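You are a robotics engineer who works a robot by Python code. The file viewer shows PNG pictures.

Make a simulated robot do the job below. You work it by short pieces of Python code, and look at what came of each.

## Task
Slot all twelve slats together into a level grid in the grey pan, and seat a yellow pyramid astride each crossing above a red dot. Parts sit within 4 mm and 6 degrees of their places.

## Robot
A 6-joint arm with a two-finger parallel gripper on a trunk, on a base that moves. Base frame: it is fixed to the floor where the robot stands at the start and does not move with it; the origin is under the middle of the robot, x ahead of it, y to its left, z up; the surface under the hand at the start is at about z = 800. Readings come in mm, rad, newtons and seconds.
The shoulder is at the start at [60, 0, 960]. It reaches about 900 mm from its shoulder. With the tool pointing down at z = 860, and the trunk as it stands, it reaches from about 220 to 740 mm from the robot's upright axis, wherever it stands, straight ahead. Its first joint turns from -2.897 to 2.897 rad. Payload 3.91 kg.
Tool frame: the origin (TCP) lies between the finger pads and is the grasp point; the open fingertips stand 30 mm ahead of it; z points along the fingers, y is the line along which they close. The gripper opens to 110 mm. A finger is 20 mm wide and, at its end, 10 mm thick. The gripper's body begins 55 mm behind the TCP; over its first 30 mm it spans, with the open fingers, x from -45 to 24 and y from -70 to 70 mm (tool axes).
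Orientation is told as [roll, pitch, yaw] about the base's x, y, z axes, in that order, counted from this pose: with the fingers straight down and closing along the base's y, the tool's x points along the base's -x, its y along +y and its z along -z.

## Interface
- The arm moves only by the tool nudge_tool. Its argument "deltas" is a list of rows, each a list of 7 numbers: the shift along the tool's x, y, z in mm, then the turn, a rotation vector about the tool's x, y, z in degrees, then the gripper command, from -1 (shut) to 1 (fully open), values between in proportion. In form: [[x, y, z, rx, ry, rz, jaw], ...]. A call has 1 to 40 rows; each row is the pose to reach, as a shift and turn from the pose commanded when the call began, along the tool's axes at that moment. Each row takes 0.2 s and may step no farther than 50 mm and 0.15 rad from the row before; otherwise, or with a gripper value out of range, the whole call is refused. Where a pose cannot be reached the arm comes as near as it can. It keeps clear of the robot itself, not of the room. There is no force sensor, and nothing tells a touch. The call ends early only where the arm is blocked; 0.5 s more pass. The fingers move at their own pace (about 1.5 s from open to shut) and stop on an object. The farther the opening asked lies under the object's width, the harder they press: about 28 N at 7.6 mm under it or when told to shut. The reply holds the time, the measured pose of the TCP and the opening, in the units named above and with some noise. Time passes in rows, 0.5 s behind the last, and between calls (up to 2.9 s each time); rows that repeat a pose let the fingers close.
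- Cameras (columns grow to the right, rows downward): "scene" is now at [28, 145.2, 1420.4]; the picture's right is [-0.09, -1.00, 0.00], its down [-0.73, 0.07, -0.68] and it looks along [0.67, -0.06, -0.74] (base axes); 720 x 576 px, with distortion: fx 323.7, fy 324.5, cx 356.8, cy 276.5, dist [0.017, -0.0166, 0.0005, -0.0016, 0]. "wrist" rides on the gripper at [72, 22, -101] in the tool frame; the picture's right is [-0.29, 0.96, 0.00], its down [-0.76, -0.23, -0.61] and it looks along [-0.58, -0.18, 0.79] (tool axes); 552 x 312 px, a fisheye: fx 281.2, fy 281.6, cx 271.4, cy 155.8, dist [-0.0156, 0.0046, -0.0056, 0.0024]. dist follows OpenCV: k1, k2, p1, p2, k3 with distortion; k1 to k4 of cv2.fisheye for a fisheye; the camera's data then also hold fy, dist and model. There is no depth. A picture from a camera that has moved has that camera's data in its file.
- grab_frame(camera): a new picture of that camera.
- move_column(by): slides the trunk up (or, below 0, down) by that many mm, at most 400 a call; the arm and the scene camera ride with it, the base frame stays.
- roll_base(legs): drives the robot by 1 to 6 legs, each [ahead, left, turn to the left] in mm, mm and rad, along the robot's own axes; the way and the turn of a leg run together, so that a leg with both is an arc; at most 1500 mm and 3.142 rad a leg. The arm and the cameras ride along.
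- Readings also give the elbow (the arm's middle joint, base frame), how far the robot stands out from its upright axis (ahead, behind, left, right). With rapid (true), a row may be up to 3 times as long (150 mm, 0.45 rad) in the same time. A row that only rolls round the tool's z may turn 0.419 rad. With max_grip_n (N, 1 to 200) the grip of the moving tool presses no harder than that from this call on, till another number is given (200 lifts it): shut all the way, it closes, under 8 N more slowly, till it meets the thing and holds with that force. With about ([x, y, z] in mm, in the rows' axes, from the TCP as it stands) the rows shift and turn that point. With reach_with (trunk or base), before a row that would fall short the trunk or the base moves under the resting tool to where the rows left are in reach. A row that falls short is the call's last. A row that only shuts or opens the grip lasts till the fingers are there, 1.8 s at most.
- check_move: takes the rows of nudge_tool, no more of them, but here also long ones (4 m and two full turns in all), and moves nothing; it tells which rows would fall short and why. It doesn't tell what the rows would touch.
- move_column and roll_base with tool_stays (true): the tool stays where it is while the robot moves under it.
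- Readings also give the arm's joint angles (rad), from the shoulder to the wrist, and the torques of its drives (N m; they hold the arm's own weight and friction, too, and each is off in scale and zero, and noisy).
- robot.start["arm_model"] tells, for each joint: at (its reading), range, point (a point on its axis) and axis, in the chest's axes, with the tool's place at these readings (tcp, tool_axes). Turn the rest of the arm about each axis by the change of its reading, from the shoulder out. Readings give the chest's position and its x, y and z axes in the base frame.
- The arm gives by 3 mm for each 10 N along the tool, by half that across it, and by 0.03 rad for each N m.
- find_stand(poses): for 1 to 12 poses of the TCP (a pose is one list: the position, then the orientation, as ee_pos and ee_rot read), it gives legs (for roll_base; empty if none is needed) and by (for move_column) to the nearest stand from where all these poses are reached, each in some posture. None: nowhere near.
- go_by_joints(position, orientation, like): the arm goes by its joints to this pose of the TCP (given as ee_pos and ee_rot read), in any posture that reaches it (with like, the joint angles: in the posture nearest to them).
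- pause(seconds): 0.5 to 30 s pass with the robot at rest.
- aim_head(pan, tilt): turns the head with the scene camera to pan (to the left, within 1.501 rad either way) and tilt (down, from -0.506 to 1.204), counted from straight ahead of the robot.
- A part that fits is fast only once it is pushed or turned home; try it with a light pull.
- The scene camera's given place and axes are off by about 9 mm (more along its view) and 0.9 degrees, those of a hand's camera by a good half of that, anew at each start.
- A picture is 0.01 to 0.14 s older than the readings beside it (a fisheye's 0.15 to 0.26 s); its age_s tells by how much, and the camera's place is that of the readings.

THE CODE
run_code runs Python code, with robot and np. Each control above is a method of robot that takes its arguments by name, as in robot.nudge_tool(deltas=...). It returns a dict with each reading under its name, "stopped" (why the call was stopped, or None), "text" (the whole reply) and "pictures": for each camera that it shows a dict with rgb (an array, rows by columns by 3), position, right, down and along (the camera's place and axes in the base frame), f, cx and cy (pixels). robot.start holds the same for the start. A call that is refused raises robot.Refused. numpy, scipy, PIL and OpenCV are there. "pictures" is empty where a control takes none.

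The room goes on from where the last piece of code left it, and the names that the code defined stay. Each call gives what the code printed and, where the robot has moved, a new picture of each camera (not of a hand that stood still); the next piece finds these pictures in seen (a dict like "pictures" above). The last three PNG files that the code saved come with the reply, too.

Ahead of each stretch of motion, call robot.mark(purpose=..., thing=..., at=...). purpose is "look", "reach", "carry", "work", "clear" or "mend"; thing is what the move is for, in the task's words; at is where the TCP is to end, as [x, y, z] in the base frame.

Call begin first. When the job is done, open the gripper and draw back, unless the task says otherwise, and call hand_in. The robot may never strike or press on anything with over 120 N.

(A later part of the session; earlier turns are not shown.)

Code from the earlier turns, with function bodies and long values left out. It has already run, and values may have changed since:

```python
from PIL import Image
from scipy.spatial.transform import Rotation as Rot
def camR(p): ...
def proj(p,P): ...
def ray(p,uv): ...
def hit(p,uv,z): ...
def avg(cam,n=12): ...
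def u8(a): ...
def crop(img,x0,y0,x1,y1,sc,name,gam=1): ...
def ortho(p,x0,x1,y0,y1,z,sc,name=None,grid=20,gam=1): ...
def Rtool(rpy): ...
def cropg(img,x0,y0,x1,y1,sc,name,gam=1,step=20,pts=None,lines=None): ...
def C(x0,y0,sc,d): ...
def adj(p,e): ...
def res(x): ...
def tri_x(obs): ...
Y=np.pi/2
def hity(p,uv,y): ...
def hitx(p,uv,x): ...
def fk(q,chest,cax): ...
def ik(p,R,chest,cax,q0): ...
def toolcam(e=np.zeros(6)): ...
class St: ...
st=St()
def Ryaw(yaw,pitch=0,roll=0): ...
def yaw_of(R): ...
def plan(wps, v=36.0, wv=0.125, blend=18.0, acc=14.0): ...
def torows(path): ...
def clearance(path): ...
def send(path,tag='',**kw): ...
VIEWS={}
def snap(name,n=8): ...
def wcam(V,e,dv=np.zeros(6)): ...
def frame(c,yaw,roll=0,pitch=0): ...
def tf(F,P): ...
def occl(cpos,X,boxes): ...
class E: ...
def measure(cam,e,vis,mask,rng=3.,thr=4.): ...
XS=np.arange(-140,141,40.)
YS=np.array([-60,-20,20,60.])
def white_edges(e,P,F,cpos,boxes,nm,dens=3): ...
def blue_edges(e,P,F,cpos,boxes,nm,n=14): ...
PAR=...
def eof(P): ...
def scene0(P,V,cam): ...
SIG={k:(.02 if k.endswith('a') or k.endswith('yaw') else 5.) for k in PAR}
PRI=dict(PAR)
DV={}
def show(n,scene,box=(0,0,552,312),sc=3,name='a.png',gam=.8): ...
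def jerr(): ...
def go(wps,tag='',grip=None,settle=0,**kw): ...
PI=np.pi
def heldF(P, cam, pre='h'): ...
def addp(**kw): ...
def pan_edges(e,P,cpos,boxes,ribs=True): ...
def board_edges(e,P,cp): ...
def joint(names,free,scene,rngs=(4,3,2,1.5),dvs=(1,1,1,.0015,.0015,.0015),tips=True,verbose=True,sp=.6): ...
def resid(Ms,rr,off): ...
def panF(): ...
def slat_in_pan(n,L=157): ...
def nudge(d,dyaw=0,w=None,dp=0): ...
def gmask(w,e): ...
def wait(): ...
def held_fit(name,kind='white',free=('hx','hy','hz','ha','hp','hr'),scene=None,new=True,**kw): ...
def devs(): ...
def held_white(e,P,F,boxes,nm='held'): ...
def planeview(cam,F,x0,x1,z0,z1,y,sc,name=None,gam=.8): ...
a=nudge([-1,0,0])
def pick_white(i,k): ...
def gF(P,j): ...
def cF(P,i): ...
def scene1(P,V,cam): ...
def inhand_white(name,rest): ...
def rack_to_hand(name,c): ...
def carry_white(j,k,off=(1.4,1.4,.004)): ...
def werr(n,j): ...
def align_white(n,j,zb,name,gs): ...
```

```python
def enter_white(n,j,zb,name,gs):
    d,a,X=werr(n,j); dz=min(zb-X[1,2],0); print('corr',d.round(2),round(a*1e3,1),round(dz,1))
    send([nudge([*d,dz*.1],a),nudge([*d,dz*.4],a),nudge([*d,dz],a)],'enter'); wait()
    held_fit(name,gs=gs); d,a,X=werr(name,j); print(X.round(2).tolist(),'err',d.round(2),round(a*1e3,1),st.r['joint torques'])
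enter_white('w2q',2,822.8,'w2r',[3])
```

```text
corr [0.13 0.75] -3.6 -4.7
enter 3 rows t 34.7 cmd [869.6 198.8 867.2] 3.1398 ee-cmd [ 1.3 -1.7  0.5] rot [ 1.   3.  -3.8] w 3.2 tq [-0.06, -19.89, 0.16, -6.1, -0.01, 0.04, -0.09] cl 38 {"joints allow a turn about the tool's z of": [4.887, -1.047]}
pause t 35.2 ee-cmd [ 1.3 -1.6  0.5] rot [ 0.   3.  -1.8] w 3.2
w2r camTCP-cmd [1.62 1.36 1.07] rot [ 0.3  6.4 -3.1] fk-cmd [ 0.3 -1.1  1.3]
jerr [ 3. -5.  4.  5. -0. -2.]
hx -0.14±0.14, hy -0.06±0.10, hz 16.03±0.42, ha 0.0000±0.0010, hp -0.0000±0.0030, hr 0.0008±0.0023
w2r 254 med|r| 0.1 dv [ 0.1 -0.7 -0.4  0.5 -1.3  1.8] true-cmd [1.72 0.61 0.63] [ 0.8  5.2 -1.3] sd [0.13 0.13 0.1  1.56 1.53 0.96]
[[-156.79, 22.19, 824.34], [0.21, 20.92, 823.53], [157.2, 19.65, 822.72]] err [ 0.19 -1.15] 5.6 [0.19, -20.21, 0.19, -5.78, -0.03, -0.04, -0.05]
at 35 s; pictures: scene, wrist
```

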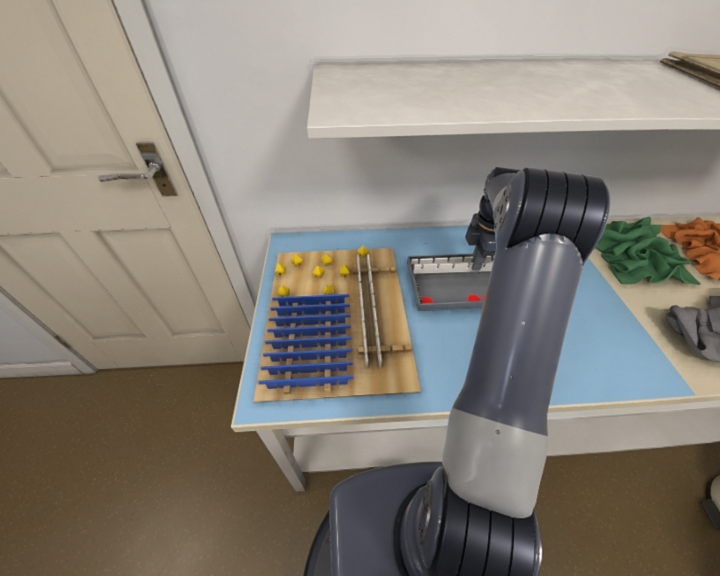

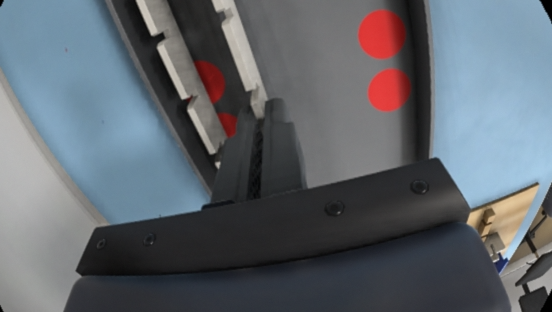

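```python
send([nudge([0,-.4,-.3],.0025),nudge([0,-.8,-.6],.005),nudge([0,-1.2,-.8],.007)],'sweep'); wait()
held_fit('w2s',gs=[3]); d,a,X=werr('w2s',2); print(X.round(2).tolist(),'err',d.round(2),round(a*1e3,1),st.r['joint torques'])
```

```text
sweep 3 rows t 36.1 cmd [869.6 197.6 866.4] -3.1364 ee-cmd [ 1.8 -0.3  0.7] rot [-2.   8.  -5.6] w 3.2 tq [0.47, -20.01, 0.21, -5.07, -0.42, -0.09, -0.17] cl 40 {"joints allow a turn about the tool's z of": [4.887, -1.047]}
pause t 36.6 ee-cmd [ 1.8 -0.3  0.8] rot [-0.   6.  -3.6] w 3.2
w2s camTCP-cmd [0.17 0.06 0.49] rot [ 0.7  6.7 -4.1] fk-cmd [ 0.9 -1.4  1.2]
jerr [ 4. -4.  3.  5.  2. -3.]
hx -0.14±0.15, hy -0.00±0.10, hz 16.12±0.43, ha -0.0002±0.0010, hp 0.0004±0.0030, hr 0.0012±0.0023
w2s 256 med|r| 0.13 dv [ 1.7  0.5  0.6  0.4 -1.1  2.4] true-cmd [1.86 0.57 1.11] [ 1.1  5.6 -1.7] sd [0.13 0.13 0.1  1.55 1.51 0.95]
[[-156.69, 19.91, 824.05], [0.3, 19.64, 823.11], [157.29, 19.37, 822.18]] err [0.1  0.13] -0.8 [0.43, -19.5, 0.2, -5.43, -0.37, 0.01, -0.15]
at 37 s; pictures: scene, wrist
```

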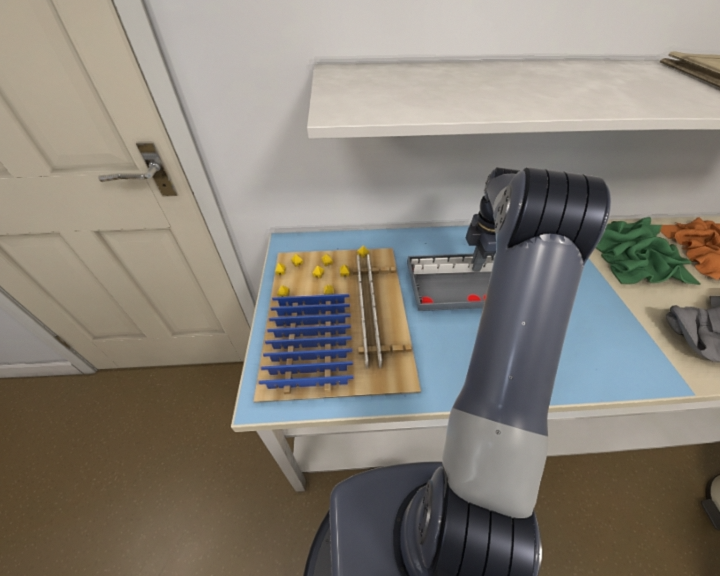

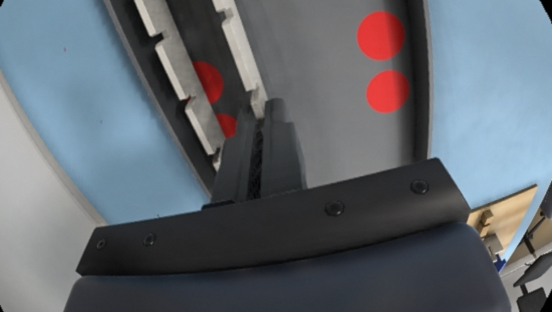

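```python
def use_hand(n,tag):
    VIEWS[n]['hand']=tag
def heldF(P,cam,pre=None):
    pre=pre or cam.get('hand','h')
    R=cam['Rt']@np.diag([1,-1,-1.])@Rot.from_euler('zyx',[P[pre+'a'],P[pre+'p'],P[pre+'r']]).as_matrix()
    return cam['pt']+cam['Rt']@np.array([P[pre+'x'],P[pre+'y'],P[pre+'z']]),R
_wcam=wcam
def wcam(V,e,dv=np.zeros(6)):
    q=_wcam(V,e,dv); q['hand']=V.get('hand','h'); return q
def freeze_hand(tag,names,hx,hz):
    addp(**{tag+'x':(hx,1),tag+'y':(0,.15),tag+'z':(hz,1.5),tag+'a':(0,.001),tag+'p':(0,.003),tag+'r':(0,.003)})
    for n in names: VIEWS[n]['hand']=tag
freeze_hand('h1',['w3c','w3p','w3q','w3r','w3s','w3t','w3u','w3v'],-3.2,15.3)
ALL=['v0','v2','w3h','w3g','w3c','w3r','w3t','w3v','w2g','w2p','w2q','w2r','w2s']
fr=[k for k in PAR if not(k[0]=='c' or k[:2] in('g0','g1','g2') or (k[0] in 'bw' and k[1].isdigit() and k[:2] in('b0','b1','b2','b3','b4')))]
Ms,rr,off=joint(ALL,fr,scene1,rngs=(2,1.5),dvs=(1.3,1.3,1.2,.002,.002,.004))
for n in ('w3r','w3t','w3v','w2q','w2r','w2s'): print(n,slat_in_pan(n).round(2).tolist())
M=Ms[-1]; r_=rr[off[-2]:]
import matplotlib; matplotlib.use('Agg'); import matplotlib.pyplot as plt
plt.figure(figsize=(14,9)); plt.imshow(u8(VIEWS['w2s']['rgb'])); plt.quiver(M[2][:,0],M[2][:,1],-r_*M[3][:,0],-r_*M[3][:,1],angles='xy',scale_units='xy',scale=.05,color='lime',width=.002); plt.xlim(100,450); plt.ylim(200,0); plt.tight_layout(); plt.savefig('a.png'); plt.close()
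```

```text
px 870.59±0.38, py 178.63±0.35, pyaw 0.0048±0.0009, pL 328.25±0.49, pW 168.91±0.24, pt 3.47±0.04, pzr 825.95±0.61, zt 800.51±0.64, pzf 804.83±0.61, dr 16.07±0.03, pitch 39.89±0.05, wt 4.26±0.05, wg 7.11±0.18, wL 318.03±1.13, H 28.22±0.56, bt 4.46±0.07, bL 182.86±0.44, wz 833.62±0.66, bz 833.49±0.70, Bx 509.56±0.27, By 107.17±0.35, Byaw 0.0055±0.0014, BL 328.70±0.54, BW 427.93±0.87, zB 803.72±0.73, w0x 570.34±0.25, w0y 107.55±0.25, w0a 1.5763±0.0015, w1x 598.31±0.25, w1y 107.67±0.26, w1a 1.5758±0.0015, w2x 626.27±0.26, w2y 107.71±0.26, w2a 1.5761±0.0018, w3x 654.12±0.28, w3y 108.01±0.27, w3a 1.5760±0.0019, b5x 450.16±0.37, b5y 67.00±0.15, b5a 0.0059±0.0019, b6x 449.97±0.40, b6y 97.00±0.18, b6a 0.0055±0.0019, b7x 449.87±0.41, b7y 126.87±0.22, b7a 0.0065±0.0020, e0 3.25±0.18, e1 2.04±0.34, e2 -1.89±0.48, e3 0.0057±0.0008, e4 -0.0001±0.0009, e5 -0.0048±0.0009, fa 9.36±0.13, fz 30.58±0.52, hx -0.07±0.21, hy -0.02±0.11, hz 16.25±0.58, ha -0.0002±0.0009, hp 0.0003±0.0029, hr 0.0013±0.0024, rg 5.47±0.19, rt 2.71±0.14, rl 8.14±0.21, rz 822.07±0.62, pze 825.58±0.62, pte 3.43±0.16, gz 834.79±0.82, g3x 0.63±0.31, g3y 0.49±0.32, g3a -0.0009±0.0013, h1x -3.24±0.23, h1y -0.11±0.11, h1z 15.68±0.62, h1a 0.0005±0.0009, h1p -0.0008±0.0029, h1r -0.0004±0.0024
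v0 319 med|r| 0.13 dv [ 0.4  0.3  0.2 -0.9 -0.3  1.5]  sd 
v2 605 med|r| 0.14 dv [-0.3  2.7 -1.8 -1.3  2.   1. ] true-cmd [ 0.56  3.46 -1.87] [-0.3  2.   1.1] sd 
w3h 421 med|r| 0.12 dv [-1.1  1.4  0.1  2.5  1.5  2.6] true-cmd [-1.78  1.    0.22] [-2.6  4.6 -1.1] sd 
w3g 365 med|r| 0.1 dv [-1.  -3.6 -0.8  1.4 -0.3  1.4] true-cmd [-1.39 -2.04 -0.43] [2.8 3.2 2.4] sd 
w3c 254 med|r| 0.19 dv [ 0.3 -0.8 -0.4  0.2 -0.9 -8.6] true-cmd [-0.16 -0.94 -0.47] [ -1.5   3.3 -12.1] sd 
w3r 237 med|r| 0.09 dv [ 0.1  0.2 -0.2  0.  -0.2 -0.2] true-cmd [ 0.92  1.46 -0.11] [-4.5  3.4  3.8] sd 
w3t 238 med|r| 0.09 dv [-0.4 -0.5  1.2 -0.5 -0.8 -1. ] true-cmd [ 0.62  1.26 -1.09] [-7.2  4.1  2.1] sd 
w3v 222 med|r| 0.15 dv [-0.3  0.7  0.6 -0.5 -0.4 -0.1] true-cmd [ 2.16  1.52 -0.02] [-5.9  2.3  1.8] sd 
w2g 339 med|r| 0.13 dv [-1.5 -0.7  0.7  1.2 -0.4  1.8] true-cmd [-0.83 -0.66  0.47] [-3.8  3.1  2.7] sd 
w2p 261 med|r| 0.12 dv [ 0.9 -0.5 -0.7  0.6 -1.2  2.9] true-cmd [ 1.3   0.2  -0.13] [ 1.5 -4.2 -0.8] sd 
w2q 259 med|r| 0.11 dv [ 1.1 -0.3  0.4  0.3 -0.5  0.5] true-cmd [ 1.27 -0.48 -0.05] [ 0.4 -0.7  2.9] sd 
w2r 253 med|r| 0.11 dv [-0.2 -0.7 -0.4  0.3 -0.9  0.3] true-cmd [1.39 0.67 0.69] [ 0.6  5.5 -2.8] sd 
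w2s 256 med|r| 0.13 dv [ 1.3  0.5  0.7  0.3 -0.9  1.1] true-cmd [1.49 0.61 1.15] [ 0.9  5.8 -3.1] sd 
tips [ 0.   0.1 -0.2  0.3 -0.5  0.  -0.1 -0. ]
w3r [[-157.84, 58.46, 825.12], [-0.84, 59.92, 824.7], [156.16, 61.37, 824.28]]
w3t [[-157.96, 60.59, 822.81], [-0.97, 59.65, 822.33], [156.03, 58.71, 821.84]]
w3v [[-156.05, 60.73, 807.11], [0.95, 60.05, 806.89], [157.95, 59.37, 806.66]]
w2q [[-156.77, 19.08, 827.32], [0.24, 19.04, 827.37], [157.24, 19.01, 827.43]]
w2r [[-156.77, 22.45, 824.34], [0.22, 20.95, 823.43], [157.21, 19.45, 822.52]]
w2s [[-156.69, 20.15, 824.04], [0.3, 19.71, 823.09], [157.29, 19.27, 822.14]]
Traceback (most recent call last):
  File "code38", line 20, in <module>
    import matplotlib; matplotlib.use('Agg'); import matplotlib.pyplot as plt
    ^^^^^^^^^^^^^^^^^
ModuleNotFoundError: No module named 'matplotlib'
at 37 s; pictures: none, as the robot has not moved
```

```python
send([nudge([0,.1,-.3],-.002),nudge([0,.2,-.6],-.004),nudge([0,.3,-.9],-.0055),nudge([0,.4,-1.2],-.007)],'sweep'); wait()
held_fit('w2t',gs=[3]); d,a,X=werr('w2t',2); print(X.round(2).tolist(),'err',d.round(2),round(a*1e3,1),st.r['joint torques'])
```

```text
sweep 4 rows t 37.6 cmd [869.6 198.  865.2] 3.1398 ee-cmd [ 1.4  0.2 -0.6] rot [-2.  -5.   5.4] w 3.2 tq [0.87, -21.23, 0.19, -5.82, 0.1, -0.04, -0.09] cl 40 {"joints allow a turn about the tool's z of": [4.887, -1.047]}
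pause t 38.1 ee-cmd [ 1.7 -0.  -0.5] rot [ 0.  -5.   5.4] w 3.2
w2t camTCP-cmd [-0.37  0.97 -0.99] rot [-3.  -4.4  5.8] fk-cmd [ 0.3 -1.4  0.6]
jerr [ 0. -5.  8. -3. -4. -3.]
hx 0.01±0.14, hy -0.04±0.09, hz 16.16±0.41, ha 0.0000±0.0010, hp -0.0000±0.0030, hr 0.0007±0.0023
w2t 256 med|r| 0.1 dv [ 1.3  0.   0.8  0.9 -0.3  0.3] true-cmd [ 0.91  0.98 -0.18] [-2.1 -4.7  6.1] sd [0.12 0.12 0.1  1.53 1.52 0.94]
[[-156.71, 20.41, 819.9], [0.28, 20.34, 820.65], [157.27, 20.27, 821.39]] err [ 0.12 -0.6 ] -2.0 [0.22, -20.89, 0.18, -6.05, 0.03, 0.03, -0.06]
at 38 s; pictures: scene, wrist
```

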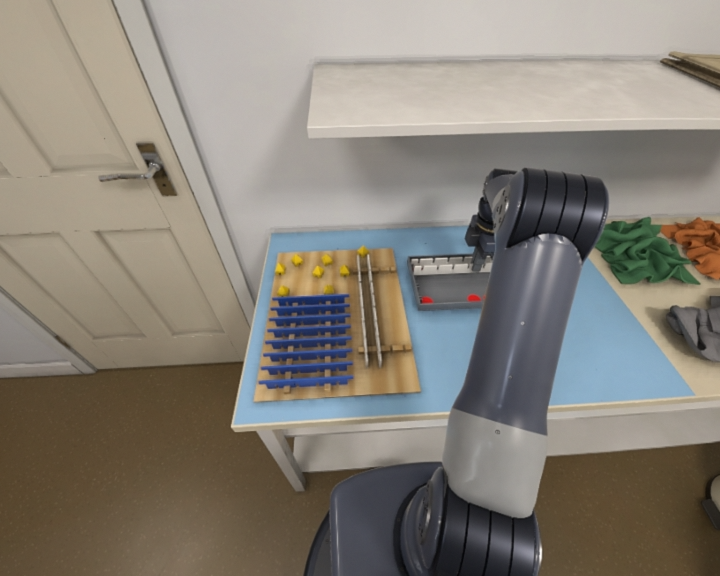

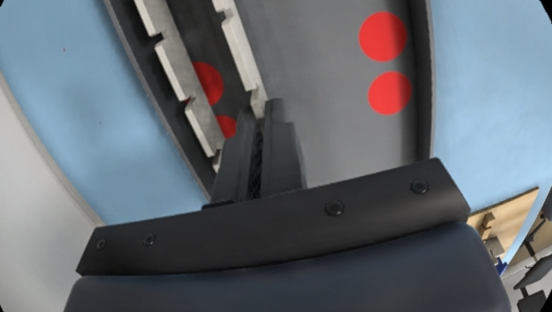

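```python
def werr(n,j):
    X=slat_in_pan(n); ty=YS[j]*PAR['pitch']/40+.25
    return np.array([.4-X[1,0],ty-X[1,1]]),-.0035-(X[2,1]-X[0,1])/314,X
def seat_white(n,j,name,gs):
    d,a,X=werr(n,j)
    go([nudge([d[0],d[1],806.6-X[1,2]],a)+(6,)],'seat'); wait()
    held_fit(name,gs=gs); d,a,X=werr(name,j); print(X.round(2).tolist(),'err',d.round(2),round(a*1e3,1),st.r['joint torques'])
seat_white('w2t',2,'w2u',[3])
```

```text
seat 3 rows t 39.2 cmd [869.8 197.9 851.2] 3.1367 ee-cmd [ 1.3 -0.9 -0.2] rot [-1.  -8.   1.3] w 3.2 tq [-0.17, -21.08, 0.11, -5.42, 0.07, 0.19, 0.06] cl 43 {"joints allow a turn about the tool's z of": [4.887, -1.047]}
pause t 39.7 ee-cmd [ 0.9 -0.9  0.1] rot [-3.  -5.  -0.7] w 3.2
w2u camTCP-cmd [0.31 0.14 0.01] rot [-1.8 -4.   2. ] fk-cmd [ 0.4 -1.7  1.2]
jerr [-0. -6.  8. -5. -4.  0.]
hx -0.02±0.14, hy -0.11±0.09, hz 16.04±0.41, ha 0.0003±0.0010, hp -0.0005±0.0030, hr 0.0009±0.0023
w2u 254 med|r| 0.11 dv [ 1.   0.3  0.3  0.6 -0.6  0.2] true-cmd [1.28 0.4  0.3 ] [-1.2 -4.6  2.3] sd [0.1  0.1  0.08 1.44 1.43 0.91]
[[-156.24, 20.84, 806.4], [0.74, 19.73, 807.21], [157.73, 18.62, 808.02]] err [-0.34  0.46] 3.6 [0.41, -20.7, 0.13, -5.91, 0.11, 0.16, -0.02]
at 40 s; pictures: scene, wrist
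```

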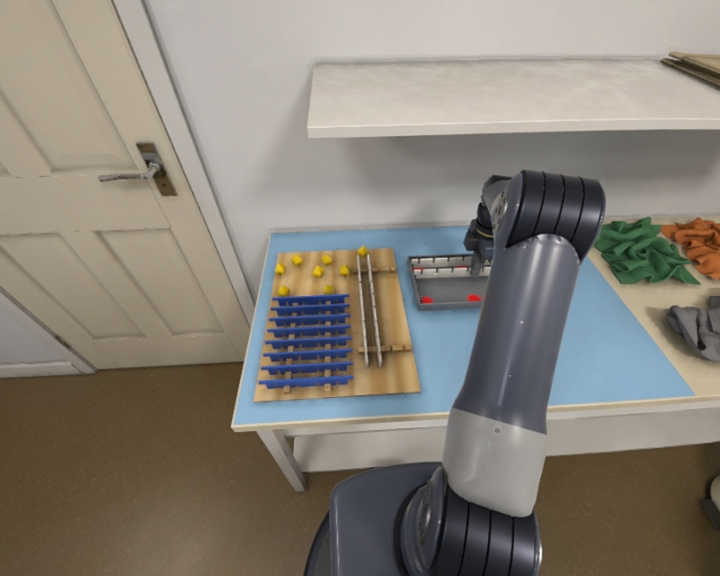

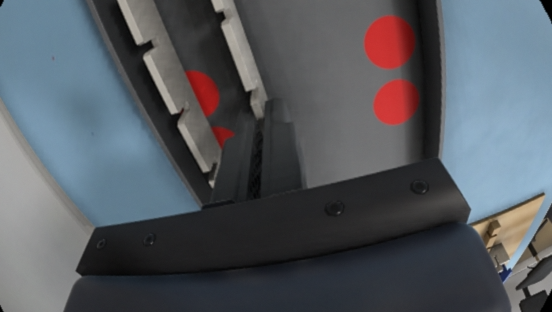

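```python
def werr(n,j):
    X=slat_in_pan(n); ty=YS[j]*PAR['pitch']/40+.2
    return np.array([.5-X[1,0],ty-X[1,1]]),-.0042-(X[2,1]-X[0,1])/314,X
freeze_hand('h2',['w2p','w2q','w2r','w2s','w2t','w2u'],0,16.2)
robot.mark(purpose="clear",thing="white slat 2",at=[*st.p[:2].round(1),882])
send([nudge([0,0,0],w=11.)],'release')
pick_white(1,3)
assert 2.5<st.r['width']<4.5
inhand_white('w1g',[0,1]); rack_to_hand('w1g',[PAR['w1x'],PAR['w1y'],PAR['wz']]); PAR['hz']=PRI['hz']=PAR['hz']-.5
def carry_white(j,k,off=(1.3,.4,.002)):
    t=tf(panF(),[.5,YS[j]*PAR['pitch']/40+.2,0]); x,y=t[0]-PAR['hx']-off[0],t[1]-off[1]; R=Ryaw(PI+PAR['pyaw']-.0042-off[2]); zh=858.2+PAR['hz']
    robot.mark(purpose="carry",thing=f"white slat {k}",at=[t[0]-PAR['hx'],t[1],851])
    go([nudge([0,0,20])+(14,),nudge([0,0,44]),([x,y,892],R,0),([x,y,zh],R,0,9)],'carry',blend=12,wv=.14); wait()
carry_white(1,3)
resid(*held_fit('w1p',gs=[2,3],free=('hx','hy','hz','ha','hp','hr','g2x','g2y','g2a'))); print(werr('w1p',1))
```

```text
release 1 rows t 40.2 cmd [869.8 197.9 851.2] 3.1367 ee-cmd [ 1.1 -1.1  0.3] rot [-2.   3.   1.3] w 11.4 tq [0.4, -20.33, 0.08, -6.08, 0.1, 0.07, -0.01] cl 48 {"joints allow a turn about the tool's z of": [4.887, -1.047]}
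to w1 18 rows t 44.5 cmd [599.5 108.2 850. ] 1.5758 ee-cmd [ 0.7  0.1 -0.2] rot [-3.  -5.  -0.8] w 3.2 tq [0.95, -15.92, 0.13, -4.69, -0.05, 0.06, -0.12] cl 31 {"joints allow a turn about the tool's z of": [2.793, -3.142]}
w1g camTCP-cmd [ 0.77  0.36 -0.26] rot [-4.7 -3.8 -0.8] fk-cmd [-0.4 -1.6  0.4]
w1g 316 med|r| 0.16 dv [-1.7 -1.   1.3  0.8  0.4  1.5] true-cmd [-0.98 -0.61  1.01] [-3.9 -3.4  0.6] sd [0.06 0.07 0.12 1.23 0.46 0.34]
in hand [-0.18  0.28 17.38]
carry 18 rows t 48.5 cmd [870.1 158.5 875.1] 3.1402 ee-cmd [2.3 1.3 0.2] rot [-4.  -4.  -7.2] w 3.1 tq [0.28, -18.59, 0.21, -6.14, 0.05, -0.06, -0.05] cl 34 {"joints allow a turn about the tool's z of": [4.887, -1.047]}
pause t 49.0 ee-cmd [2.4 1.3 0.3] rot [-2. -3.  3.] w 3.1
w1p camTCP-cmd [ 1.25  2.42 -1.31] rot [-4.6 -1.7  3.2] fk-cmd [ 1.2 -0.   0.8]
jerr [ 0. -0. -2. -5.  2. -1.]
hx 0.01±0.14, hy -0.06±0.09, hz 16.77±0.41, ha 0.0001±0.0010, hp -0.0001±0.0030, hr 0.0009±0.0023, g2x 0.03±0.39, g2y -0.21±0.12, g2a -0.0019±0.0020
w1p 335 med|r| 0.11 dv [ 0.9 -0.6  1.   0.9 -0.9 -7.8] true-cmd [ 2.19  1.83 -0.34] [-3.8 -2.5 -4.6] sd [0.12 0.13 0.1  1.51 1.29 0.9 ]
{'dot': (94, -0.01, 0.17), 'g2': (26, -0.01, 0.11), 'g2e': (2, 0.39, 0.6), 'g3': (40, 0.09, 0.07), 'g3e': (5, -0.01, 0.48), 'heldb': (22, -0.02, 0.05), 'helde': (8, -0.03, 0.1), 'heldf': (5, 0.01, 0.13), 'heldt': (17, -0.03, 0.05), 'panin': (58, 0.21, 0.28), 'panout': (58, -0.02, 0.11)}
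(array([-1.205, -1.341]), np.float64(0.006589323290606537), array([[-155.295,  -16.709,  829.347],
       [   1.705,  -18.403,  829.763],
       [ 158.705,  -20.097,  830.178]]))
at 49 s; pictures: scene, wrist
```

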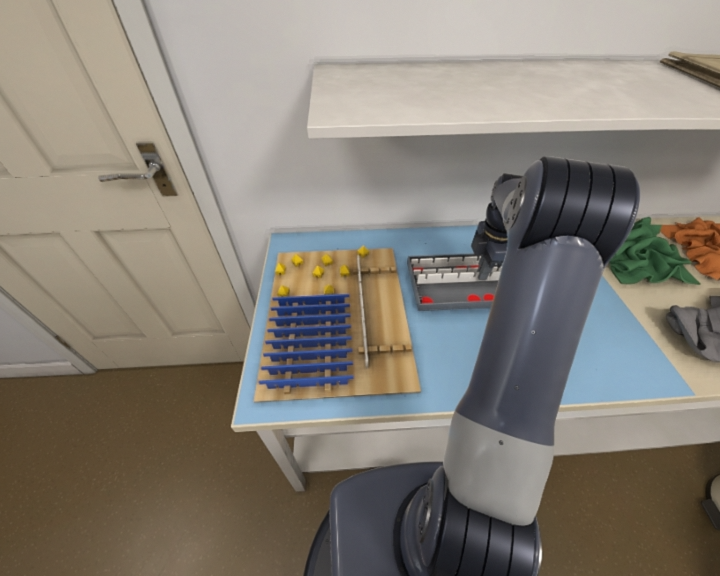

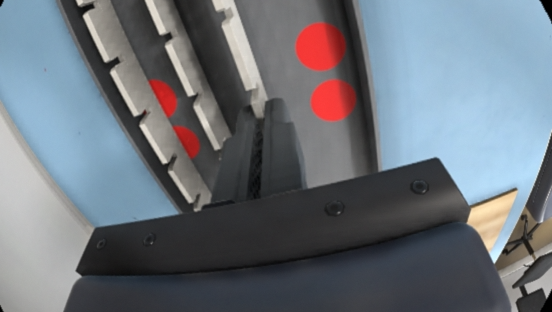

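```python
def now_yaw(n):
    # yaw that the hand turned since its picture was taken, from the readings
    V=VIEWS[n]; ry=Rot.from_matrix(Rtool(V['r']['ee_rot'])@V['Rt'].T).as_rotvec()[2]/2
    j=(ry+.0007)-DV[n][5]; return j if abs(j)>.004 else 0.
def feed_white(n,j,name,gs):
    d,a,X=werr(n,j); a-=now_yaw(n); z0=X[1,2]; print('corr',d.round(2),round(a*1e3,1))
    seq=[(0,0,826.8),(0,.008,824.6),(.6,.004,823.5),(.6,-.006,822.9),(0,-.012,822.4),(-.6,-.004,821.9),(-.6,.005,821.4),(0,.009,820.9),(0,0,820.2)]
    send([nudge([d[0],d[1]+y,z-z0],a+b) for y,b,z in seq],'feed'); wait()
    held_fit(name,gs=gs); d,a,X=werr(name,j); print(X.round(2).tolist(),'err',d.round(2),round(a*1e3,1),st.r['joint torques'])
feed_white('w1p',1,'w1q',[2,3])
```

```text
corr [-1.2  -1.34] -1.8
feed 9 rows t 51.1 cmd [868.9 157.2 865.5] 3.1383 ee-cmd [ 2.6 -1.8 -0.7] rot [-2.  -3.   2.7] w 3.1 tq [0.12, -18.62, 0.1, -5.82, -0.01, 0.23, 0.02] cl 46 {"joints allow a turn about the tool's z of": [4.887, -1.047]}
pause t 51.6 ee-cmd [ 2.6 -1.8 -0.7] rot [-2.  -3.   2.7] w 3.1
w1q camTCP-cmd [ 0.94 -0.5   1.01] rot [-3.8 -2.7  2.7] fk-cmd [ 1.2 -1.6  0.4]
jerr [ 1. -3.  4. -5. -1. -2.]
hx 0.04±0.14, hy -0.05±0.09, hz 16.33±0.41, ha 0.0001±0.0010, hp -0.0001±0.0030, hr 0.0009±0.0023
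w1q 332 med|r| 0.1 dv [ 1.   1.1 -0.4  1.5 -0.8  4.7] true-cmd [1.91 0.61 0.61] [-2.3 -3.6  7.4] sd [0.1  0.08 0.09 1.13 1.23 0.84]
[[-156.7, -20.8, 821.01], [0.3, -20.89, 821.59], [157.29, -20.99, 822.17]] err [0.2  1.15] -3.6 [0.33, -18.91, 0.18, -5.46, 0.04, 0.15, -0.04]
at 52 s; pictures: scene, wrist
```

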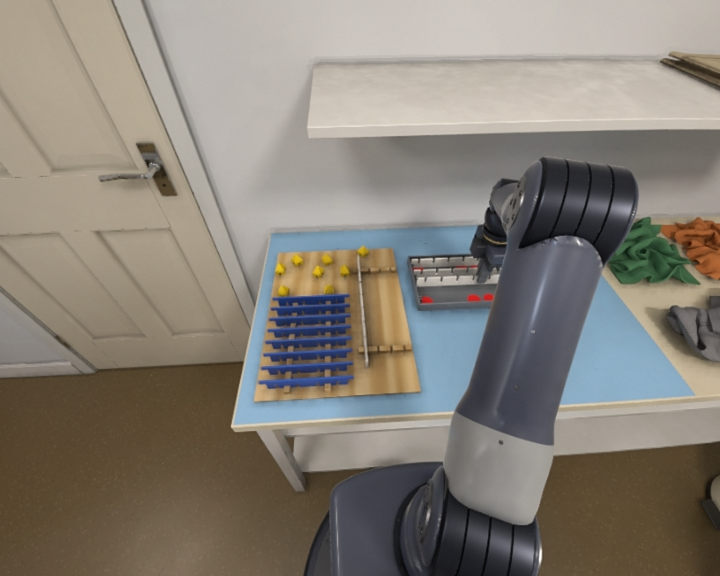

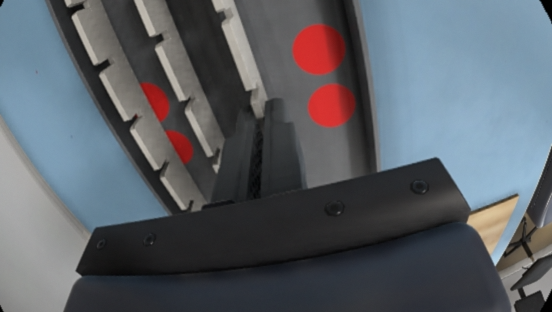

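```python
def seat_white(n,j,name,gs):
    d,a,X=werr(n,j)
    go([nudge([d[0],d[1]*.5,806.6-X[1,2]],a*.4)+(6,)],'seat'); wait()
    held_fit(name,gs=gs); d,a,X=werr(name,j); print(X.round(2).tolist(),'err',d.round(2),round(a*1e3,1),st.r['joint torques'])
seat_white('w1q',1,'w1r',[2,3])
```

```text
seat 3 rows t 52.6 cmd [869.1 157.7 850.5] 3.1369 ee-cmd [2.7 1.1 0.4] rot [-3.  -3.   3.1] w 3.1 tq [0.2, -19.46, 0.17, -5.54, -0.07, 0.03, -0.01] cl 51 {"joints allow a turn about the tool's z of": [4.887, -1.047]}
pause t 53.1 ee-cmd [2.7 1.1 0.5] rot [-3.  -3.   3.1] w 3.1
w1r camTCP-cmd [1.66 1.17 0.39] rot [-4.1 -2.7  3.1] fk-cmd [ 0.8 -1.2  1.6]
jerr [ 0. -4.  1. -5.  4. -2.]
hx -0.12±0.14, hy -0.09±0.09, hz 16.47±0.41, ha 0.0001±0.0010, hp -0.0002±0.0030, hr 0.0007±0.0023
w1r 316 med|r| 0.1 dv [ 0.3  0.1  0.7  0.9 -0.8  5. ] true-cmd [1.99 1.22 1.1 ] [-3.2 -3.5  8. ] sd [0.09 0.06 0.08 1.04 1.2  0.86]
[[-156.58, -19.51, 806.37], [0.42, -19.72, 806.95], [157.42, -19.93, 807.52]] err [ 0.08 -0.02] -2.9 [0.25, -19.53, 0.18, -5.63, 0.02, 0.04, -0.06]
at 53 s; pictures: scene, wrist
```

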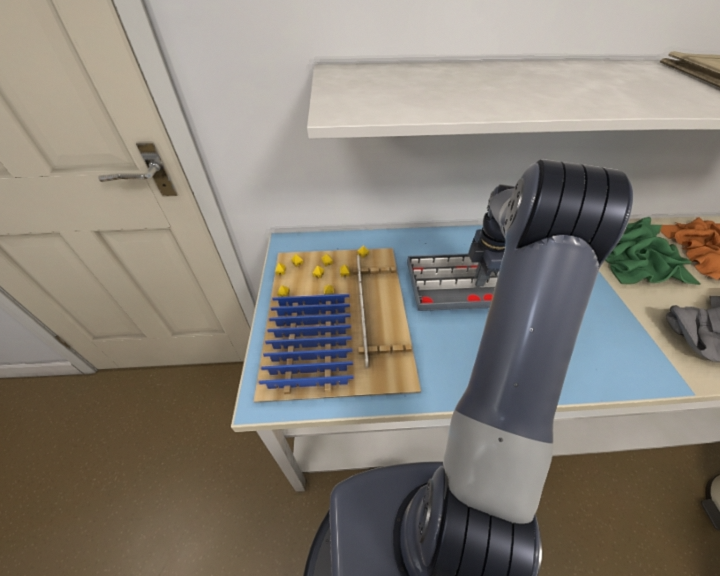

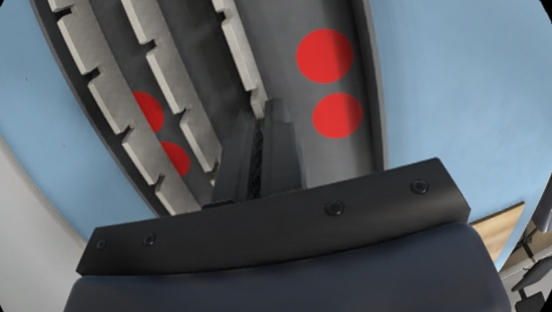

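```python
freeze_hand('h3',['w1p','w1q','w1r'],0,16.5)
robot.mark(purpose="clear",thing="white slat 3",at=[*st.p[:2].round(1),882])
send([nudge([0,0,0],w=11.)],'release')
pick_white(0,4)
assert 2.5<st.r['width']<4.5
inhand_white('w0g',[0]); rack_to_hand('w0g',[PAR['w0x'],PAR['w0y'],PAR['wz']]); PAR['hz']=PRI['hz']=PAR['hz']-.6
def werr(n,j):
    X=slat_in_pan(n); ty=YS[j]*PAR['pitch']/40
    return np.array([.5-X[1,0],ty-X[1,1]]),-.002-(X[2,1]-X[0,1])/314,X
carry_white(0,4,off=(1.9,1.2,.001))
resid(*held_fit('w0p',gs=[1,2,3],free=('hx','hy','hz','ha','hp','hr','g1x','g1y','g1a'))); print(werr('w0p',0))
```

```text
release 1 rows t 53.7 cmd [869.1 157.7 850.5] 3.1369 ee-cmd [2.7 0.9 0.8] rot [-3.  -3.   3.1] w 11.0 tq [0.15, -19.35, 0.14, -5.56, 0.03, 0.04, -0.07] cl 56 {"joints allow a turn about the tool's z of": [4.887, -1.047]}
to w0 18 rows t 58.0 cmd [571.5 108.1 850. ] 1.5763 ee-cmd [ 0.4 -1.6 -0.5] rot [ 2.  -4.  -1.3] w 3.4 tq [-0.18, -15.9, 0.14, -5.14, 0.03, 0.14, -0.02] cl 39 {"joints allow a turn about the tool's z of": [2.793, -3.142]}
w0g camTCP-cmd [ 0.68 -0.88 -2.23] rot [ 1.6 -2.9 -0.4] fk-cmd [ 0.4 -2.4 -1.1]
w0g 295 med|r| 0.2 dv [-2.2 -0.2  1.6  1.1  0.9  1.9] true-cmd [-1.49 -1.1  -0.67] [ 2.7 -2.   1.4] sd [0.09 0.07 0.12 1.24 0.43 0.35]
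in hand [-0.56 -0.26 15.71]
carry 18 rows t 62.0 cmd [870.  117.8 873.3] 3.1412 ee-cmd [ 1.5 -0.3 -0.2] rot [ 4.  -3.  -3.2] w 3.3 tq [-0.14, -17.64, 0.23, -5.36, 0.0, 0.0, -0.02] cl 48 {"joints allow a turn about the tool's z of": [4.887, -1.047]}
pause t 62.5 ee-cmd [ 1.3 -0.3 -0.1] rot [ 2.  -3.  -3.2] w 3.3
w0p camTCP-cmd [ 1.15 -0.06 -0.99] rot [ 1.8 -1.7 -4.6] fk-cmd [-0.3 -1.2  0.6]
jerr [ 0. -6.  9. -0. -8.  4.]
hx -0.32±0.14, hy -0.04±0.09, hz 14.89±0.40, ha 0.0002±0.0009, hp -0.0003±0.0029, hr -0.0002±0.0023, g1x 0.04±0.30, g1y 0.16±0.12, g1a -0.0003±0.0020
w0p 340 med|r| 0.09 dv [-0.5  0.5  1.1  0.8  0.2  3.9] true-cmd [0.69 0.39 0.14] [ 2.5 -1.4 -0.7] sd [0.16 0.08 0.17 1.25 1.21 1.05]
{'dot': (56, -0.04, 0.3), 'g1': (26, -0.03, 0.07), 'g1e': (3, 0.04, 0.82), 'g2': (40, 0.08, 0.09), 'g2e': (5, 0.08, 0.46), 'g3': (49, 0.15, 0.1), 'g3e': (5, 0.02, 0.3), 'heldb': (22, 0.02, 0.11), 'helde': (8, 0.02, 0.09), 'heldf': (5, -0.03, 0.09), 'heldt': (18, 0.01, 0.06), 'panin': (65, 0.11, 0.2), 'panout': (38, -0.02, 0.07)}
(array([0.902, 0.461]), np.float64(0.003763537951559948), array([[-157.397,  -59.386,  830.077],
       [  -0.402,  -60.291,  830.345],
       [ 156.593,  -61.196,  830.613]]))
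at 63 s; pictures: scene, wrist
```

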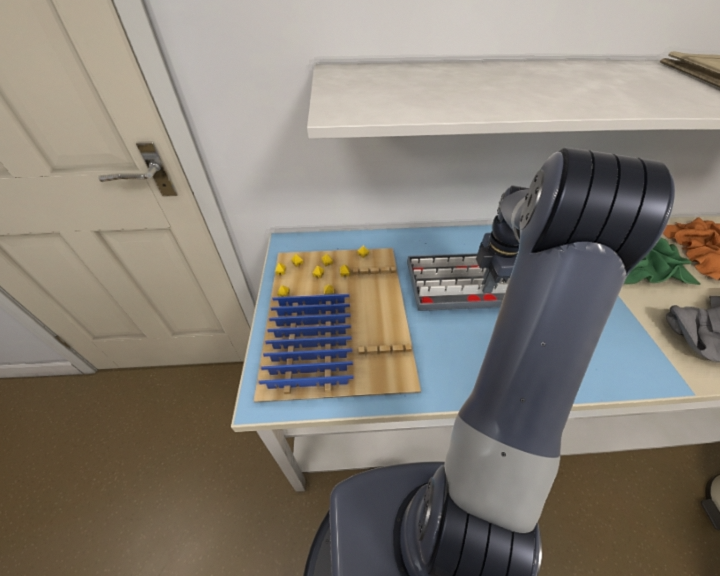

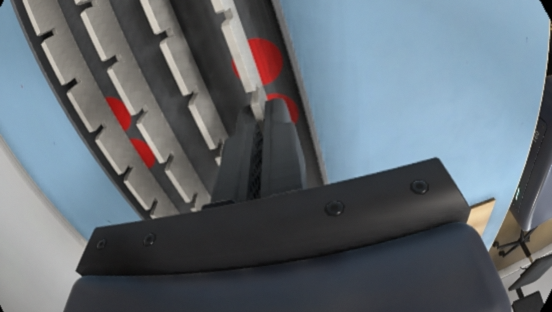

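```python
feed_white('w0p',0,'w0q',[1,2,3])
X=slat_in_pan('w0q')
if X[:,2].max()<822.8 and abs(st.r['joint torques'][4])<.25: seat_white('w0q',0,'w0r',[1,2,3])
```

```text
corr [0.9  0.46] 3.8
feed 9 rows t 64.6 cmd [870.9 118.3 863.2] -3.1383 ee-cmd [ 2.9 -0.2  1.3] rot [-1.  -9.  -0.8] w 3.3 tq [0.14, -16.05, 0.18, -5.1, 0.19, -0.05, -0.1] cl 61 {"joints allow a turn about the tool's z of": [4.887, -0.873]}
pause t 65.1 ee-cmd [ 3.  -0.2  1.4] rot [-1.  -9.  -0.8] w 3.3
w0q camTCP-cmd [ 0.9   0.97 -0.5 ] rot [ 0.1 -7.5 -2.5] fk-cmd [ 1.5 -1.2  1.2]
jerr [ 1. -5.  5. -7. -4.  4.]
hx -1.01±0.15, hy -0.18±0.10, hz 14.47±0.41, ha 0.0006±0.0010, hp -0.0012±0.0030, hr -0.0011±0.0023
w0q 322 med|r| 0.11 dv [ 1.4 -0.3  1.3  0.3 -1.   5.6] true-cmd [2.28 0.69 0.85] [ 0.4 -8.5  3.1] sd [0.14 0.06 0.15 1.04 1.2  1.03]
[[-155.28, -59.88, 819.81], [1.72, -59.52, 821.32], [158.73, -59.17, 822.83]] err [-1.22 -0.31] -4.3 [0.48, -16.47, 0.24, -4.95, 0.25, 0.03, -0.17]
at 65 s; pictures: scene, wrist
```

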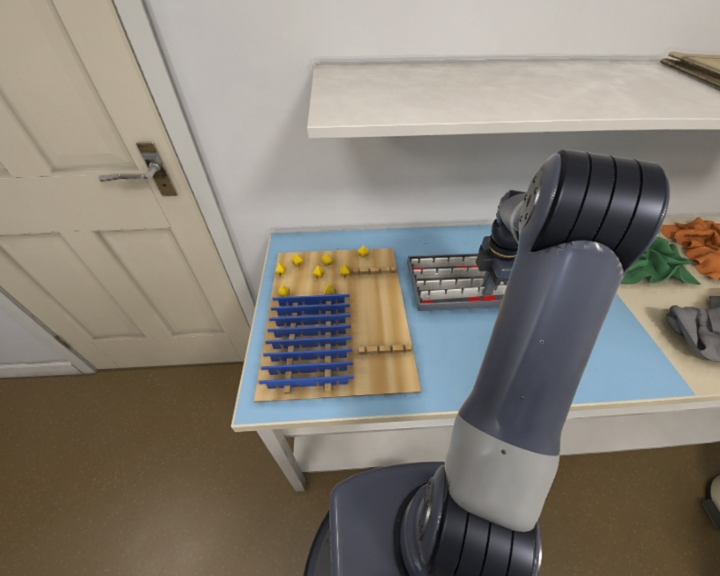

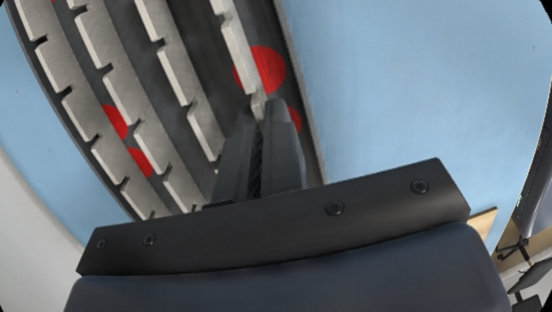

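```python
a=cropg(VIEWS['w0p']['rgb'],200,0,290,130,7,None,1.1,10); b=cropg(VIEWS['w0q']['rgb'],200,0,290,130,7,None,1.1,10)
Image.fromarray(np.hstack([a,b])).save('a.png')
SIG['hp']=.05
for n in ('w0p','w0q'):
    PAR.update(hx=-.3,hz=15,hp=0); PRI.update(hx=-.3,hz=15.); SIG['hz']=.3; SIG['hx']=.5
    resid(*held_fit(n,new=False)); print(slat_in_pan(n).round(2).tolist())
SIG.update(hz=.8,hx=2)
Sx=avg('scene',12); cropg(Sx['rgb'],395,230,515,325,9,'b.png',.8,10)
```

```text
hx -0.29±0.13, hy -0.01±0.11, hz 14.99±0.26, ha 0.0000±0.0010, hp -0.0071±0.0128, hr 0.0000±0.0023
w0p 339 med|r| 0.1 dv [-0.5  0.5  1.1  0.8  0.2  3.9] true-cmd [0.69 0.39 0.13] [ 2.5 -1.4 -0.7] sd [0.15 0.07 0.16 1.07 1.19 0.99]
{'dot': (56, -0.05, 0.3), 'g1': (26, -0.03, 0.07), 'g1e': (2, -0.07, 0.12), 'g2': (40, 0.07, 0.09), 'g2e': (5, 0.09, 0.46), 'g3': (49, 0.15, 0.1), 'g3e': (5, 0.02, 0.29), 'heldb': (22, -0.01, 0.1), 'helde': (8, 0.02, 0.09), 'heldf': (5, -0.0, 0.1), 'heldt': (18, 0.0, 0.07), 'panin': (65, 0.11, 0.2), 'panout': (38, -0.02, 0.07)}
[[-157.17, -59.39, 828.91], [-0.18, -60.32, 830.24], [156.8, -61.25, 831.58]]
hx -0.80±0.15, hy -0.02±0.11, hz 14.97±0.26, ha -0.0000±0.0010, hp -0.0371±0.0125, hr -0.0006±0.0023
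w0q 321 med|r| 0.09 dv [ 1.4 -0.3  1.3  0.3 -1.   5.6] true-cmd [2.28 0.69 0.85] [ 0.4 -8.5  3.1] sd [0.14 0.06 0.15 1.04 1.2  1.03]
{'dot': (50, -0.06, 0.31), 'g1': (27, -0.05, 0.07), 'g1e': (1, -0.18, 0.0), 'g2': (40, 0.08, 0.09), 'g2e': (4, -0.08, 0.55), 'g3': (46, 0.14, 0.1), 'g3e': (4, 0.32, 0.29), 'heldb': (22, 0.03, 0.09), 'helde': (8, -0.04, 0.06), 'heldf': (5, -0.1, 0.09), 'heldt': (18, 0.04, 0.08), 'panin': (60, 0.12, 0.22), 'panout': (36, -0.03, 0.06)}
[[-153.9, -59.92, 813.7], [2.95, -59.66, 820.85], [159.8, -59.41, 828.01]]
at 65 s; pictures: a.png, b.png
```

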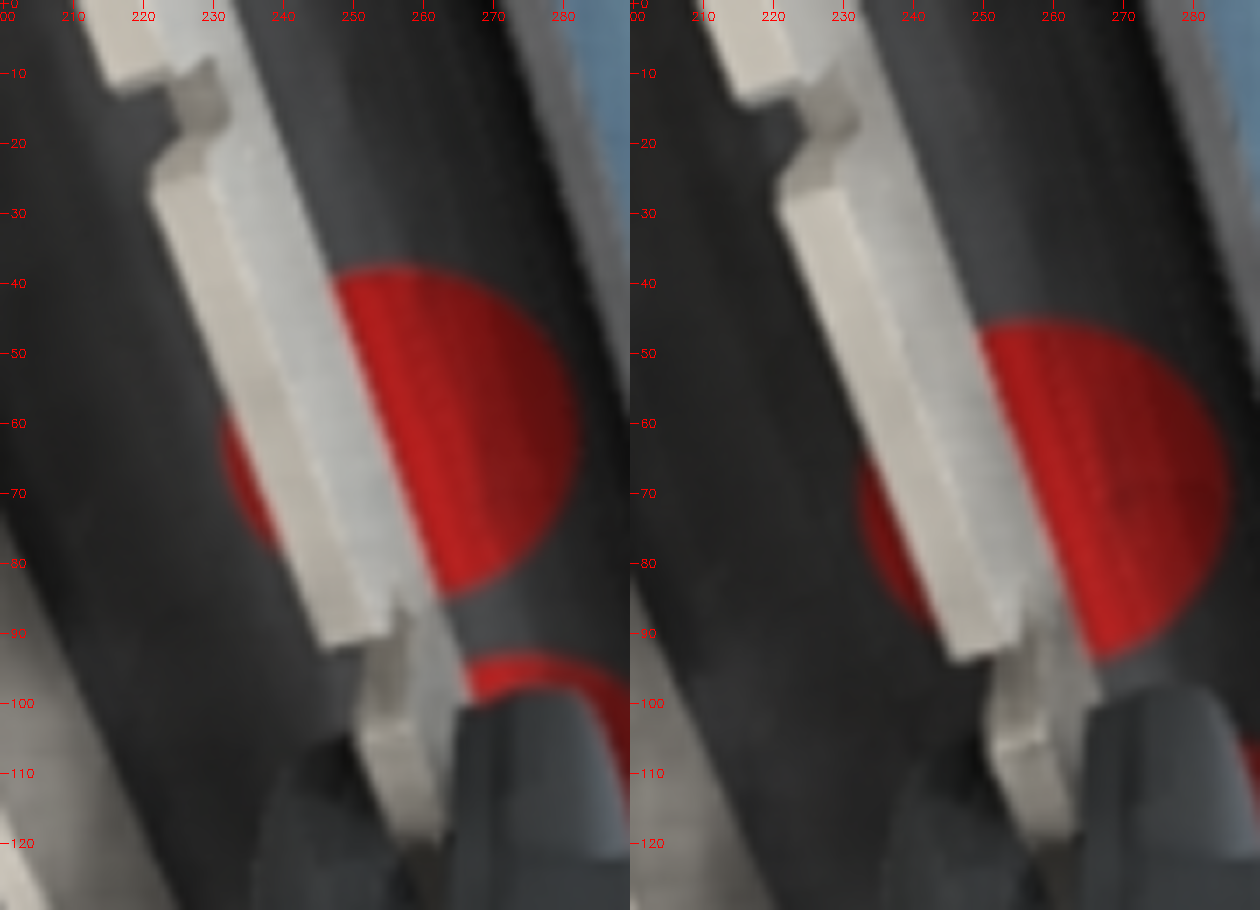

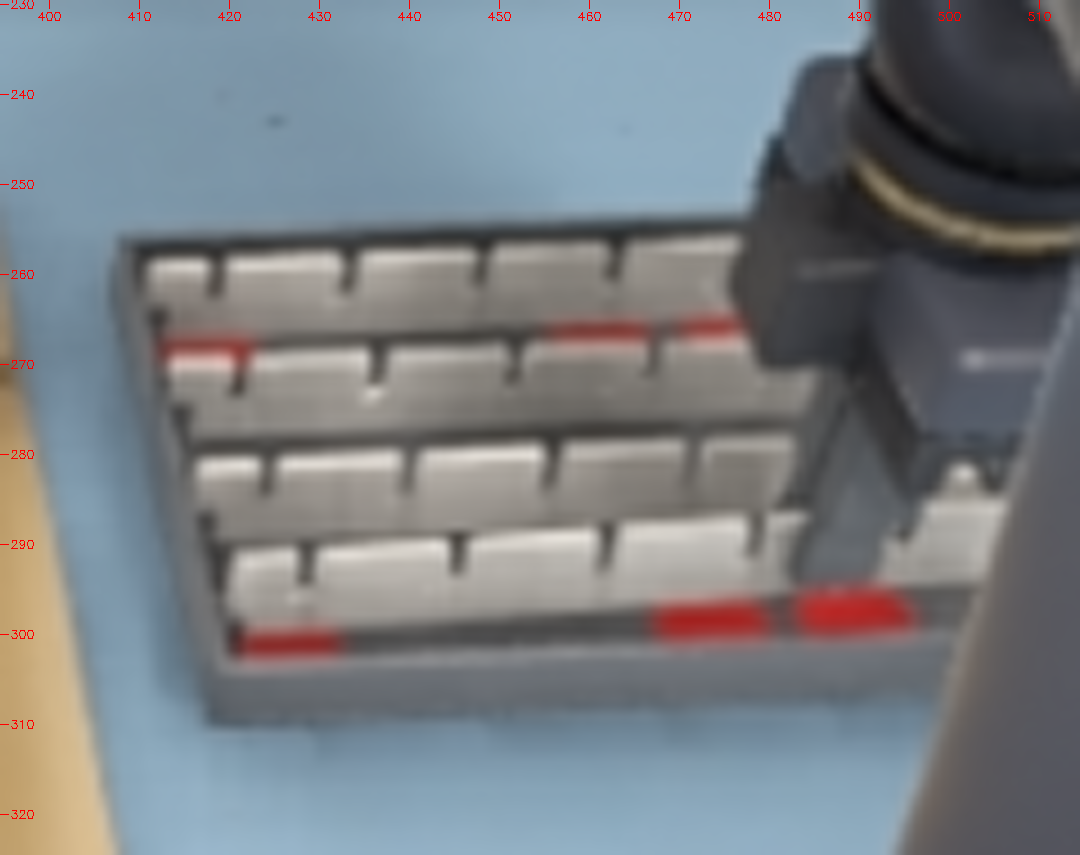

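```python
robot.mark(purpose="mend",thing="white slat 4",at=[869.5,118,850])
seq=[(-1.3,0,0,0),(-2.5,-.3,0,0),(-2.3,-.8,.008,0),(-2.0,-2.0,.016,-.3),(-1.7,.2,.022,-.6),(-1.5,-1.8,.028,-1),(-1.2,-.8,.033,-1.3)]
send([nudge([x,s_/2,z],s_/314,dp=p_) for x,s_,p_,z in seq],'mend'); wait()
PRI.update(hx=-.8,hz=15.,hp=-.033); SIG.update(hz=.3,hx=.5,hp=.01)
held_fit('w0r',gs=[1,2,3]); d,a,X=werr('w0r',0); print(X.round(2).tolist(),'err',d.round(2),round(a*1e3,1),st.r['joint torques'])
```

```text
mend 7 rows t 66.7 cmd [869.7 117.9 861.9] -3.1408 ee-cmd [-0.2 -0.9  0.1] rot [-1.1 -4.  -4.4] w 3.3 tq [-0.45, -17.47, 0.19, -5.22, 0.38, 0.22, -0.09] cl 64 {"joints allow a turn about the tool's z of": [4.887, -0.873]}
pause t 67.2 ee-cmd [-0.3 -0.9  0.1] rot [ 0.9 -4.  -4.4] w 3.3
w0r camTCP-cmd [-1.04  1.09 -0.72] rot [-1.5 -2.  -4.8] fk-cmd [-1.4 -1.5 -0.3]
jerr [-2. -5.  9. -3. -6.  7.]
hx -0.88±0.12, hy -0.09±0.09, hz 14.96±0.25, ha 0.0002±0.0010, hp -0.0378±0.0079, hr -0.0004±0.0023
w0r 312 med|r| 0.09 dv [ 2.4 -0.4  0.5  0.7 -1.2  7.7] true-cmd [ 1.31  0.66 -0.27] [-0.7 -3.2  2.9] sd [0.14 0.06 0.15 1.02 1.2  1.04]
[[-157.92, -59.92, 817.21], [-0.93, -60.06, 818.46], [156.07, -60.2, 819.71]] err [1.43 0.23] -1.1 [-0.71, -17.83, 0.19, -4.97, 0.37, 0.21, -0.06]
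at 67 s; pictures: scene, wrist
```

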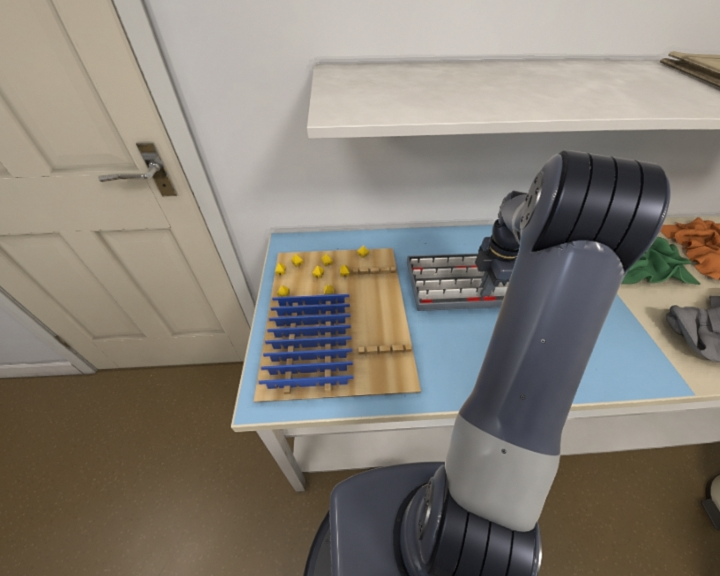

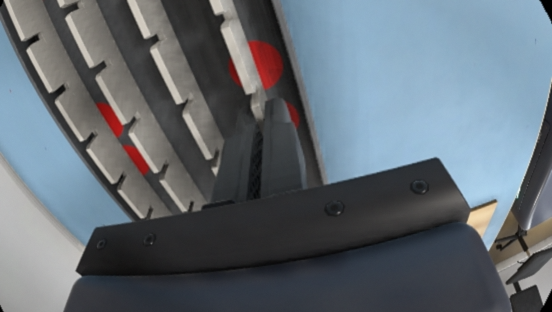

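```python
robot.mark(purpose="carry",thing="white slat 4",at=[870.5,118,850])
go([nudge([.9,.1,806.6-818.46],0,dp=.003)+(6,)],'seat'); wait()
held_fit('w0s',gs=[1,2,3]); d,a,X=werr('w0s',0); print(X.round(2).tolist(),'err',d.round(2),round(a*1e3,1),st.r['joint torques'])
```

```text
seat 3 rows t 68.2 cmd [870.6 118.  850. ] -3.1408 ee-cmd [ 1.2 -0.1 -0.1] rot [-0.1 -1.  -5.4] w 3.3 tq [0.46, -18.2, 0.27, -4.92, -0.03, -0.11, -0.1] cl 67 {"joints allow a turn about the tool's z of": [4.887, -0.873]}
pause t 68.7 ee-cmd [ 1.3 -0.2 -0. ] rot [-0.1 -1.  -5.4] w 3.3
w0s camTCP-cmd [-0.3   0.5   1.39] rot [-0.4 -0.7 -3.4] fk-cmd [-0.7 -1.7  0.7]
jerr [-0. -5.  7. -1. -3.  5.]
hx -0.85±0.12, hy -0.10±0.09, hz 14.95±0.25, ha 0.0002±0.0010, hp -0.0372±0.0079, hr -0.0003±0.0023
w0s 283 med|r| 0.1 dv [ 2.2  0.2 -1.   0.2 -1.2  6.4] true-cmd [1.92 0.67 0.42] [-0.2 -1.9  3. ] sd [0.14 0.06 0.15 0.99 1.21 1.08]
[[-156.59, -59.78, 806.8], [0.41, -59.91, 807.3], [157.41, -60.04, 807.8]] err [0.09 0.08] -1.2 [0.27, -17.94, 0.22, -5.19, -0.06, 0.01, -0.07]
at 69 s; pictures: scene, wrist
```

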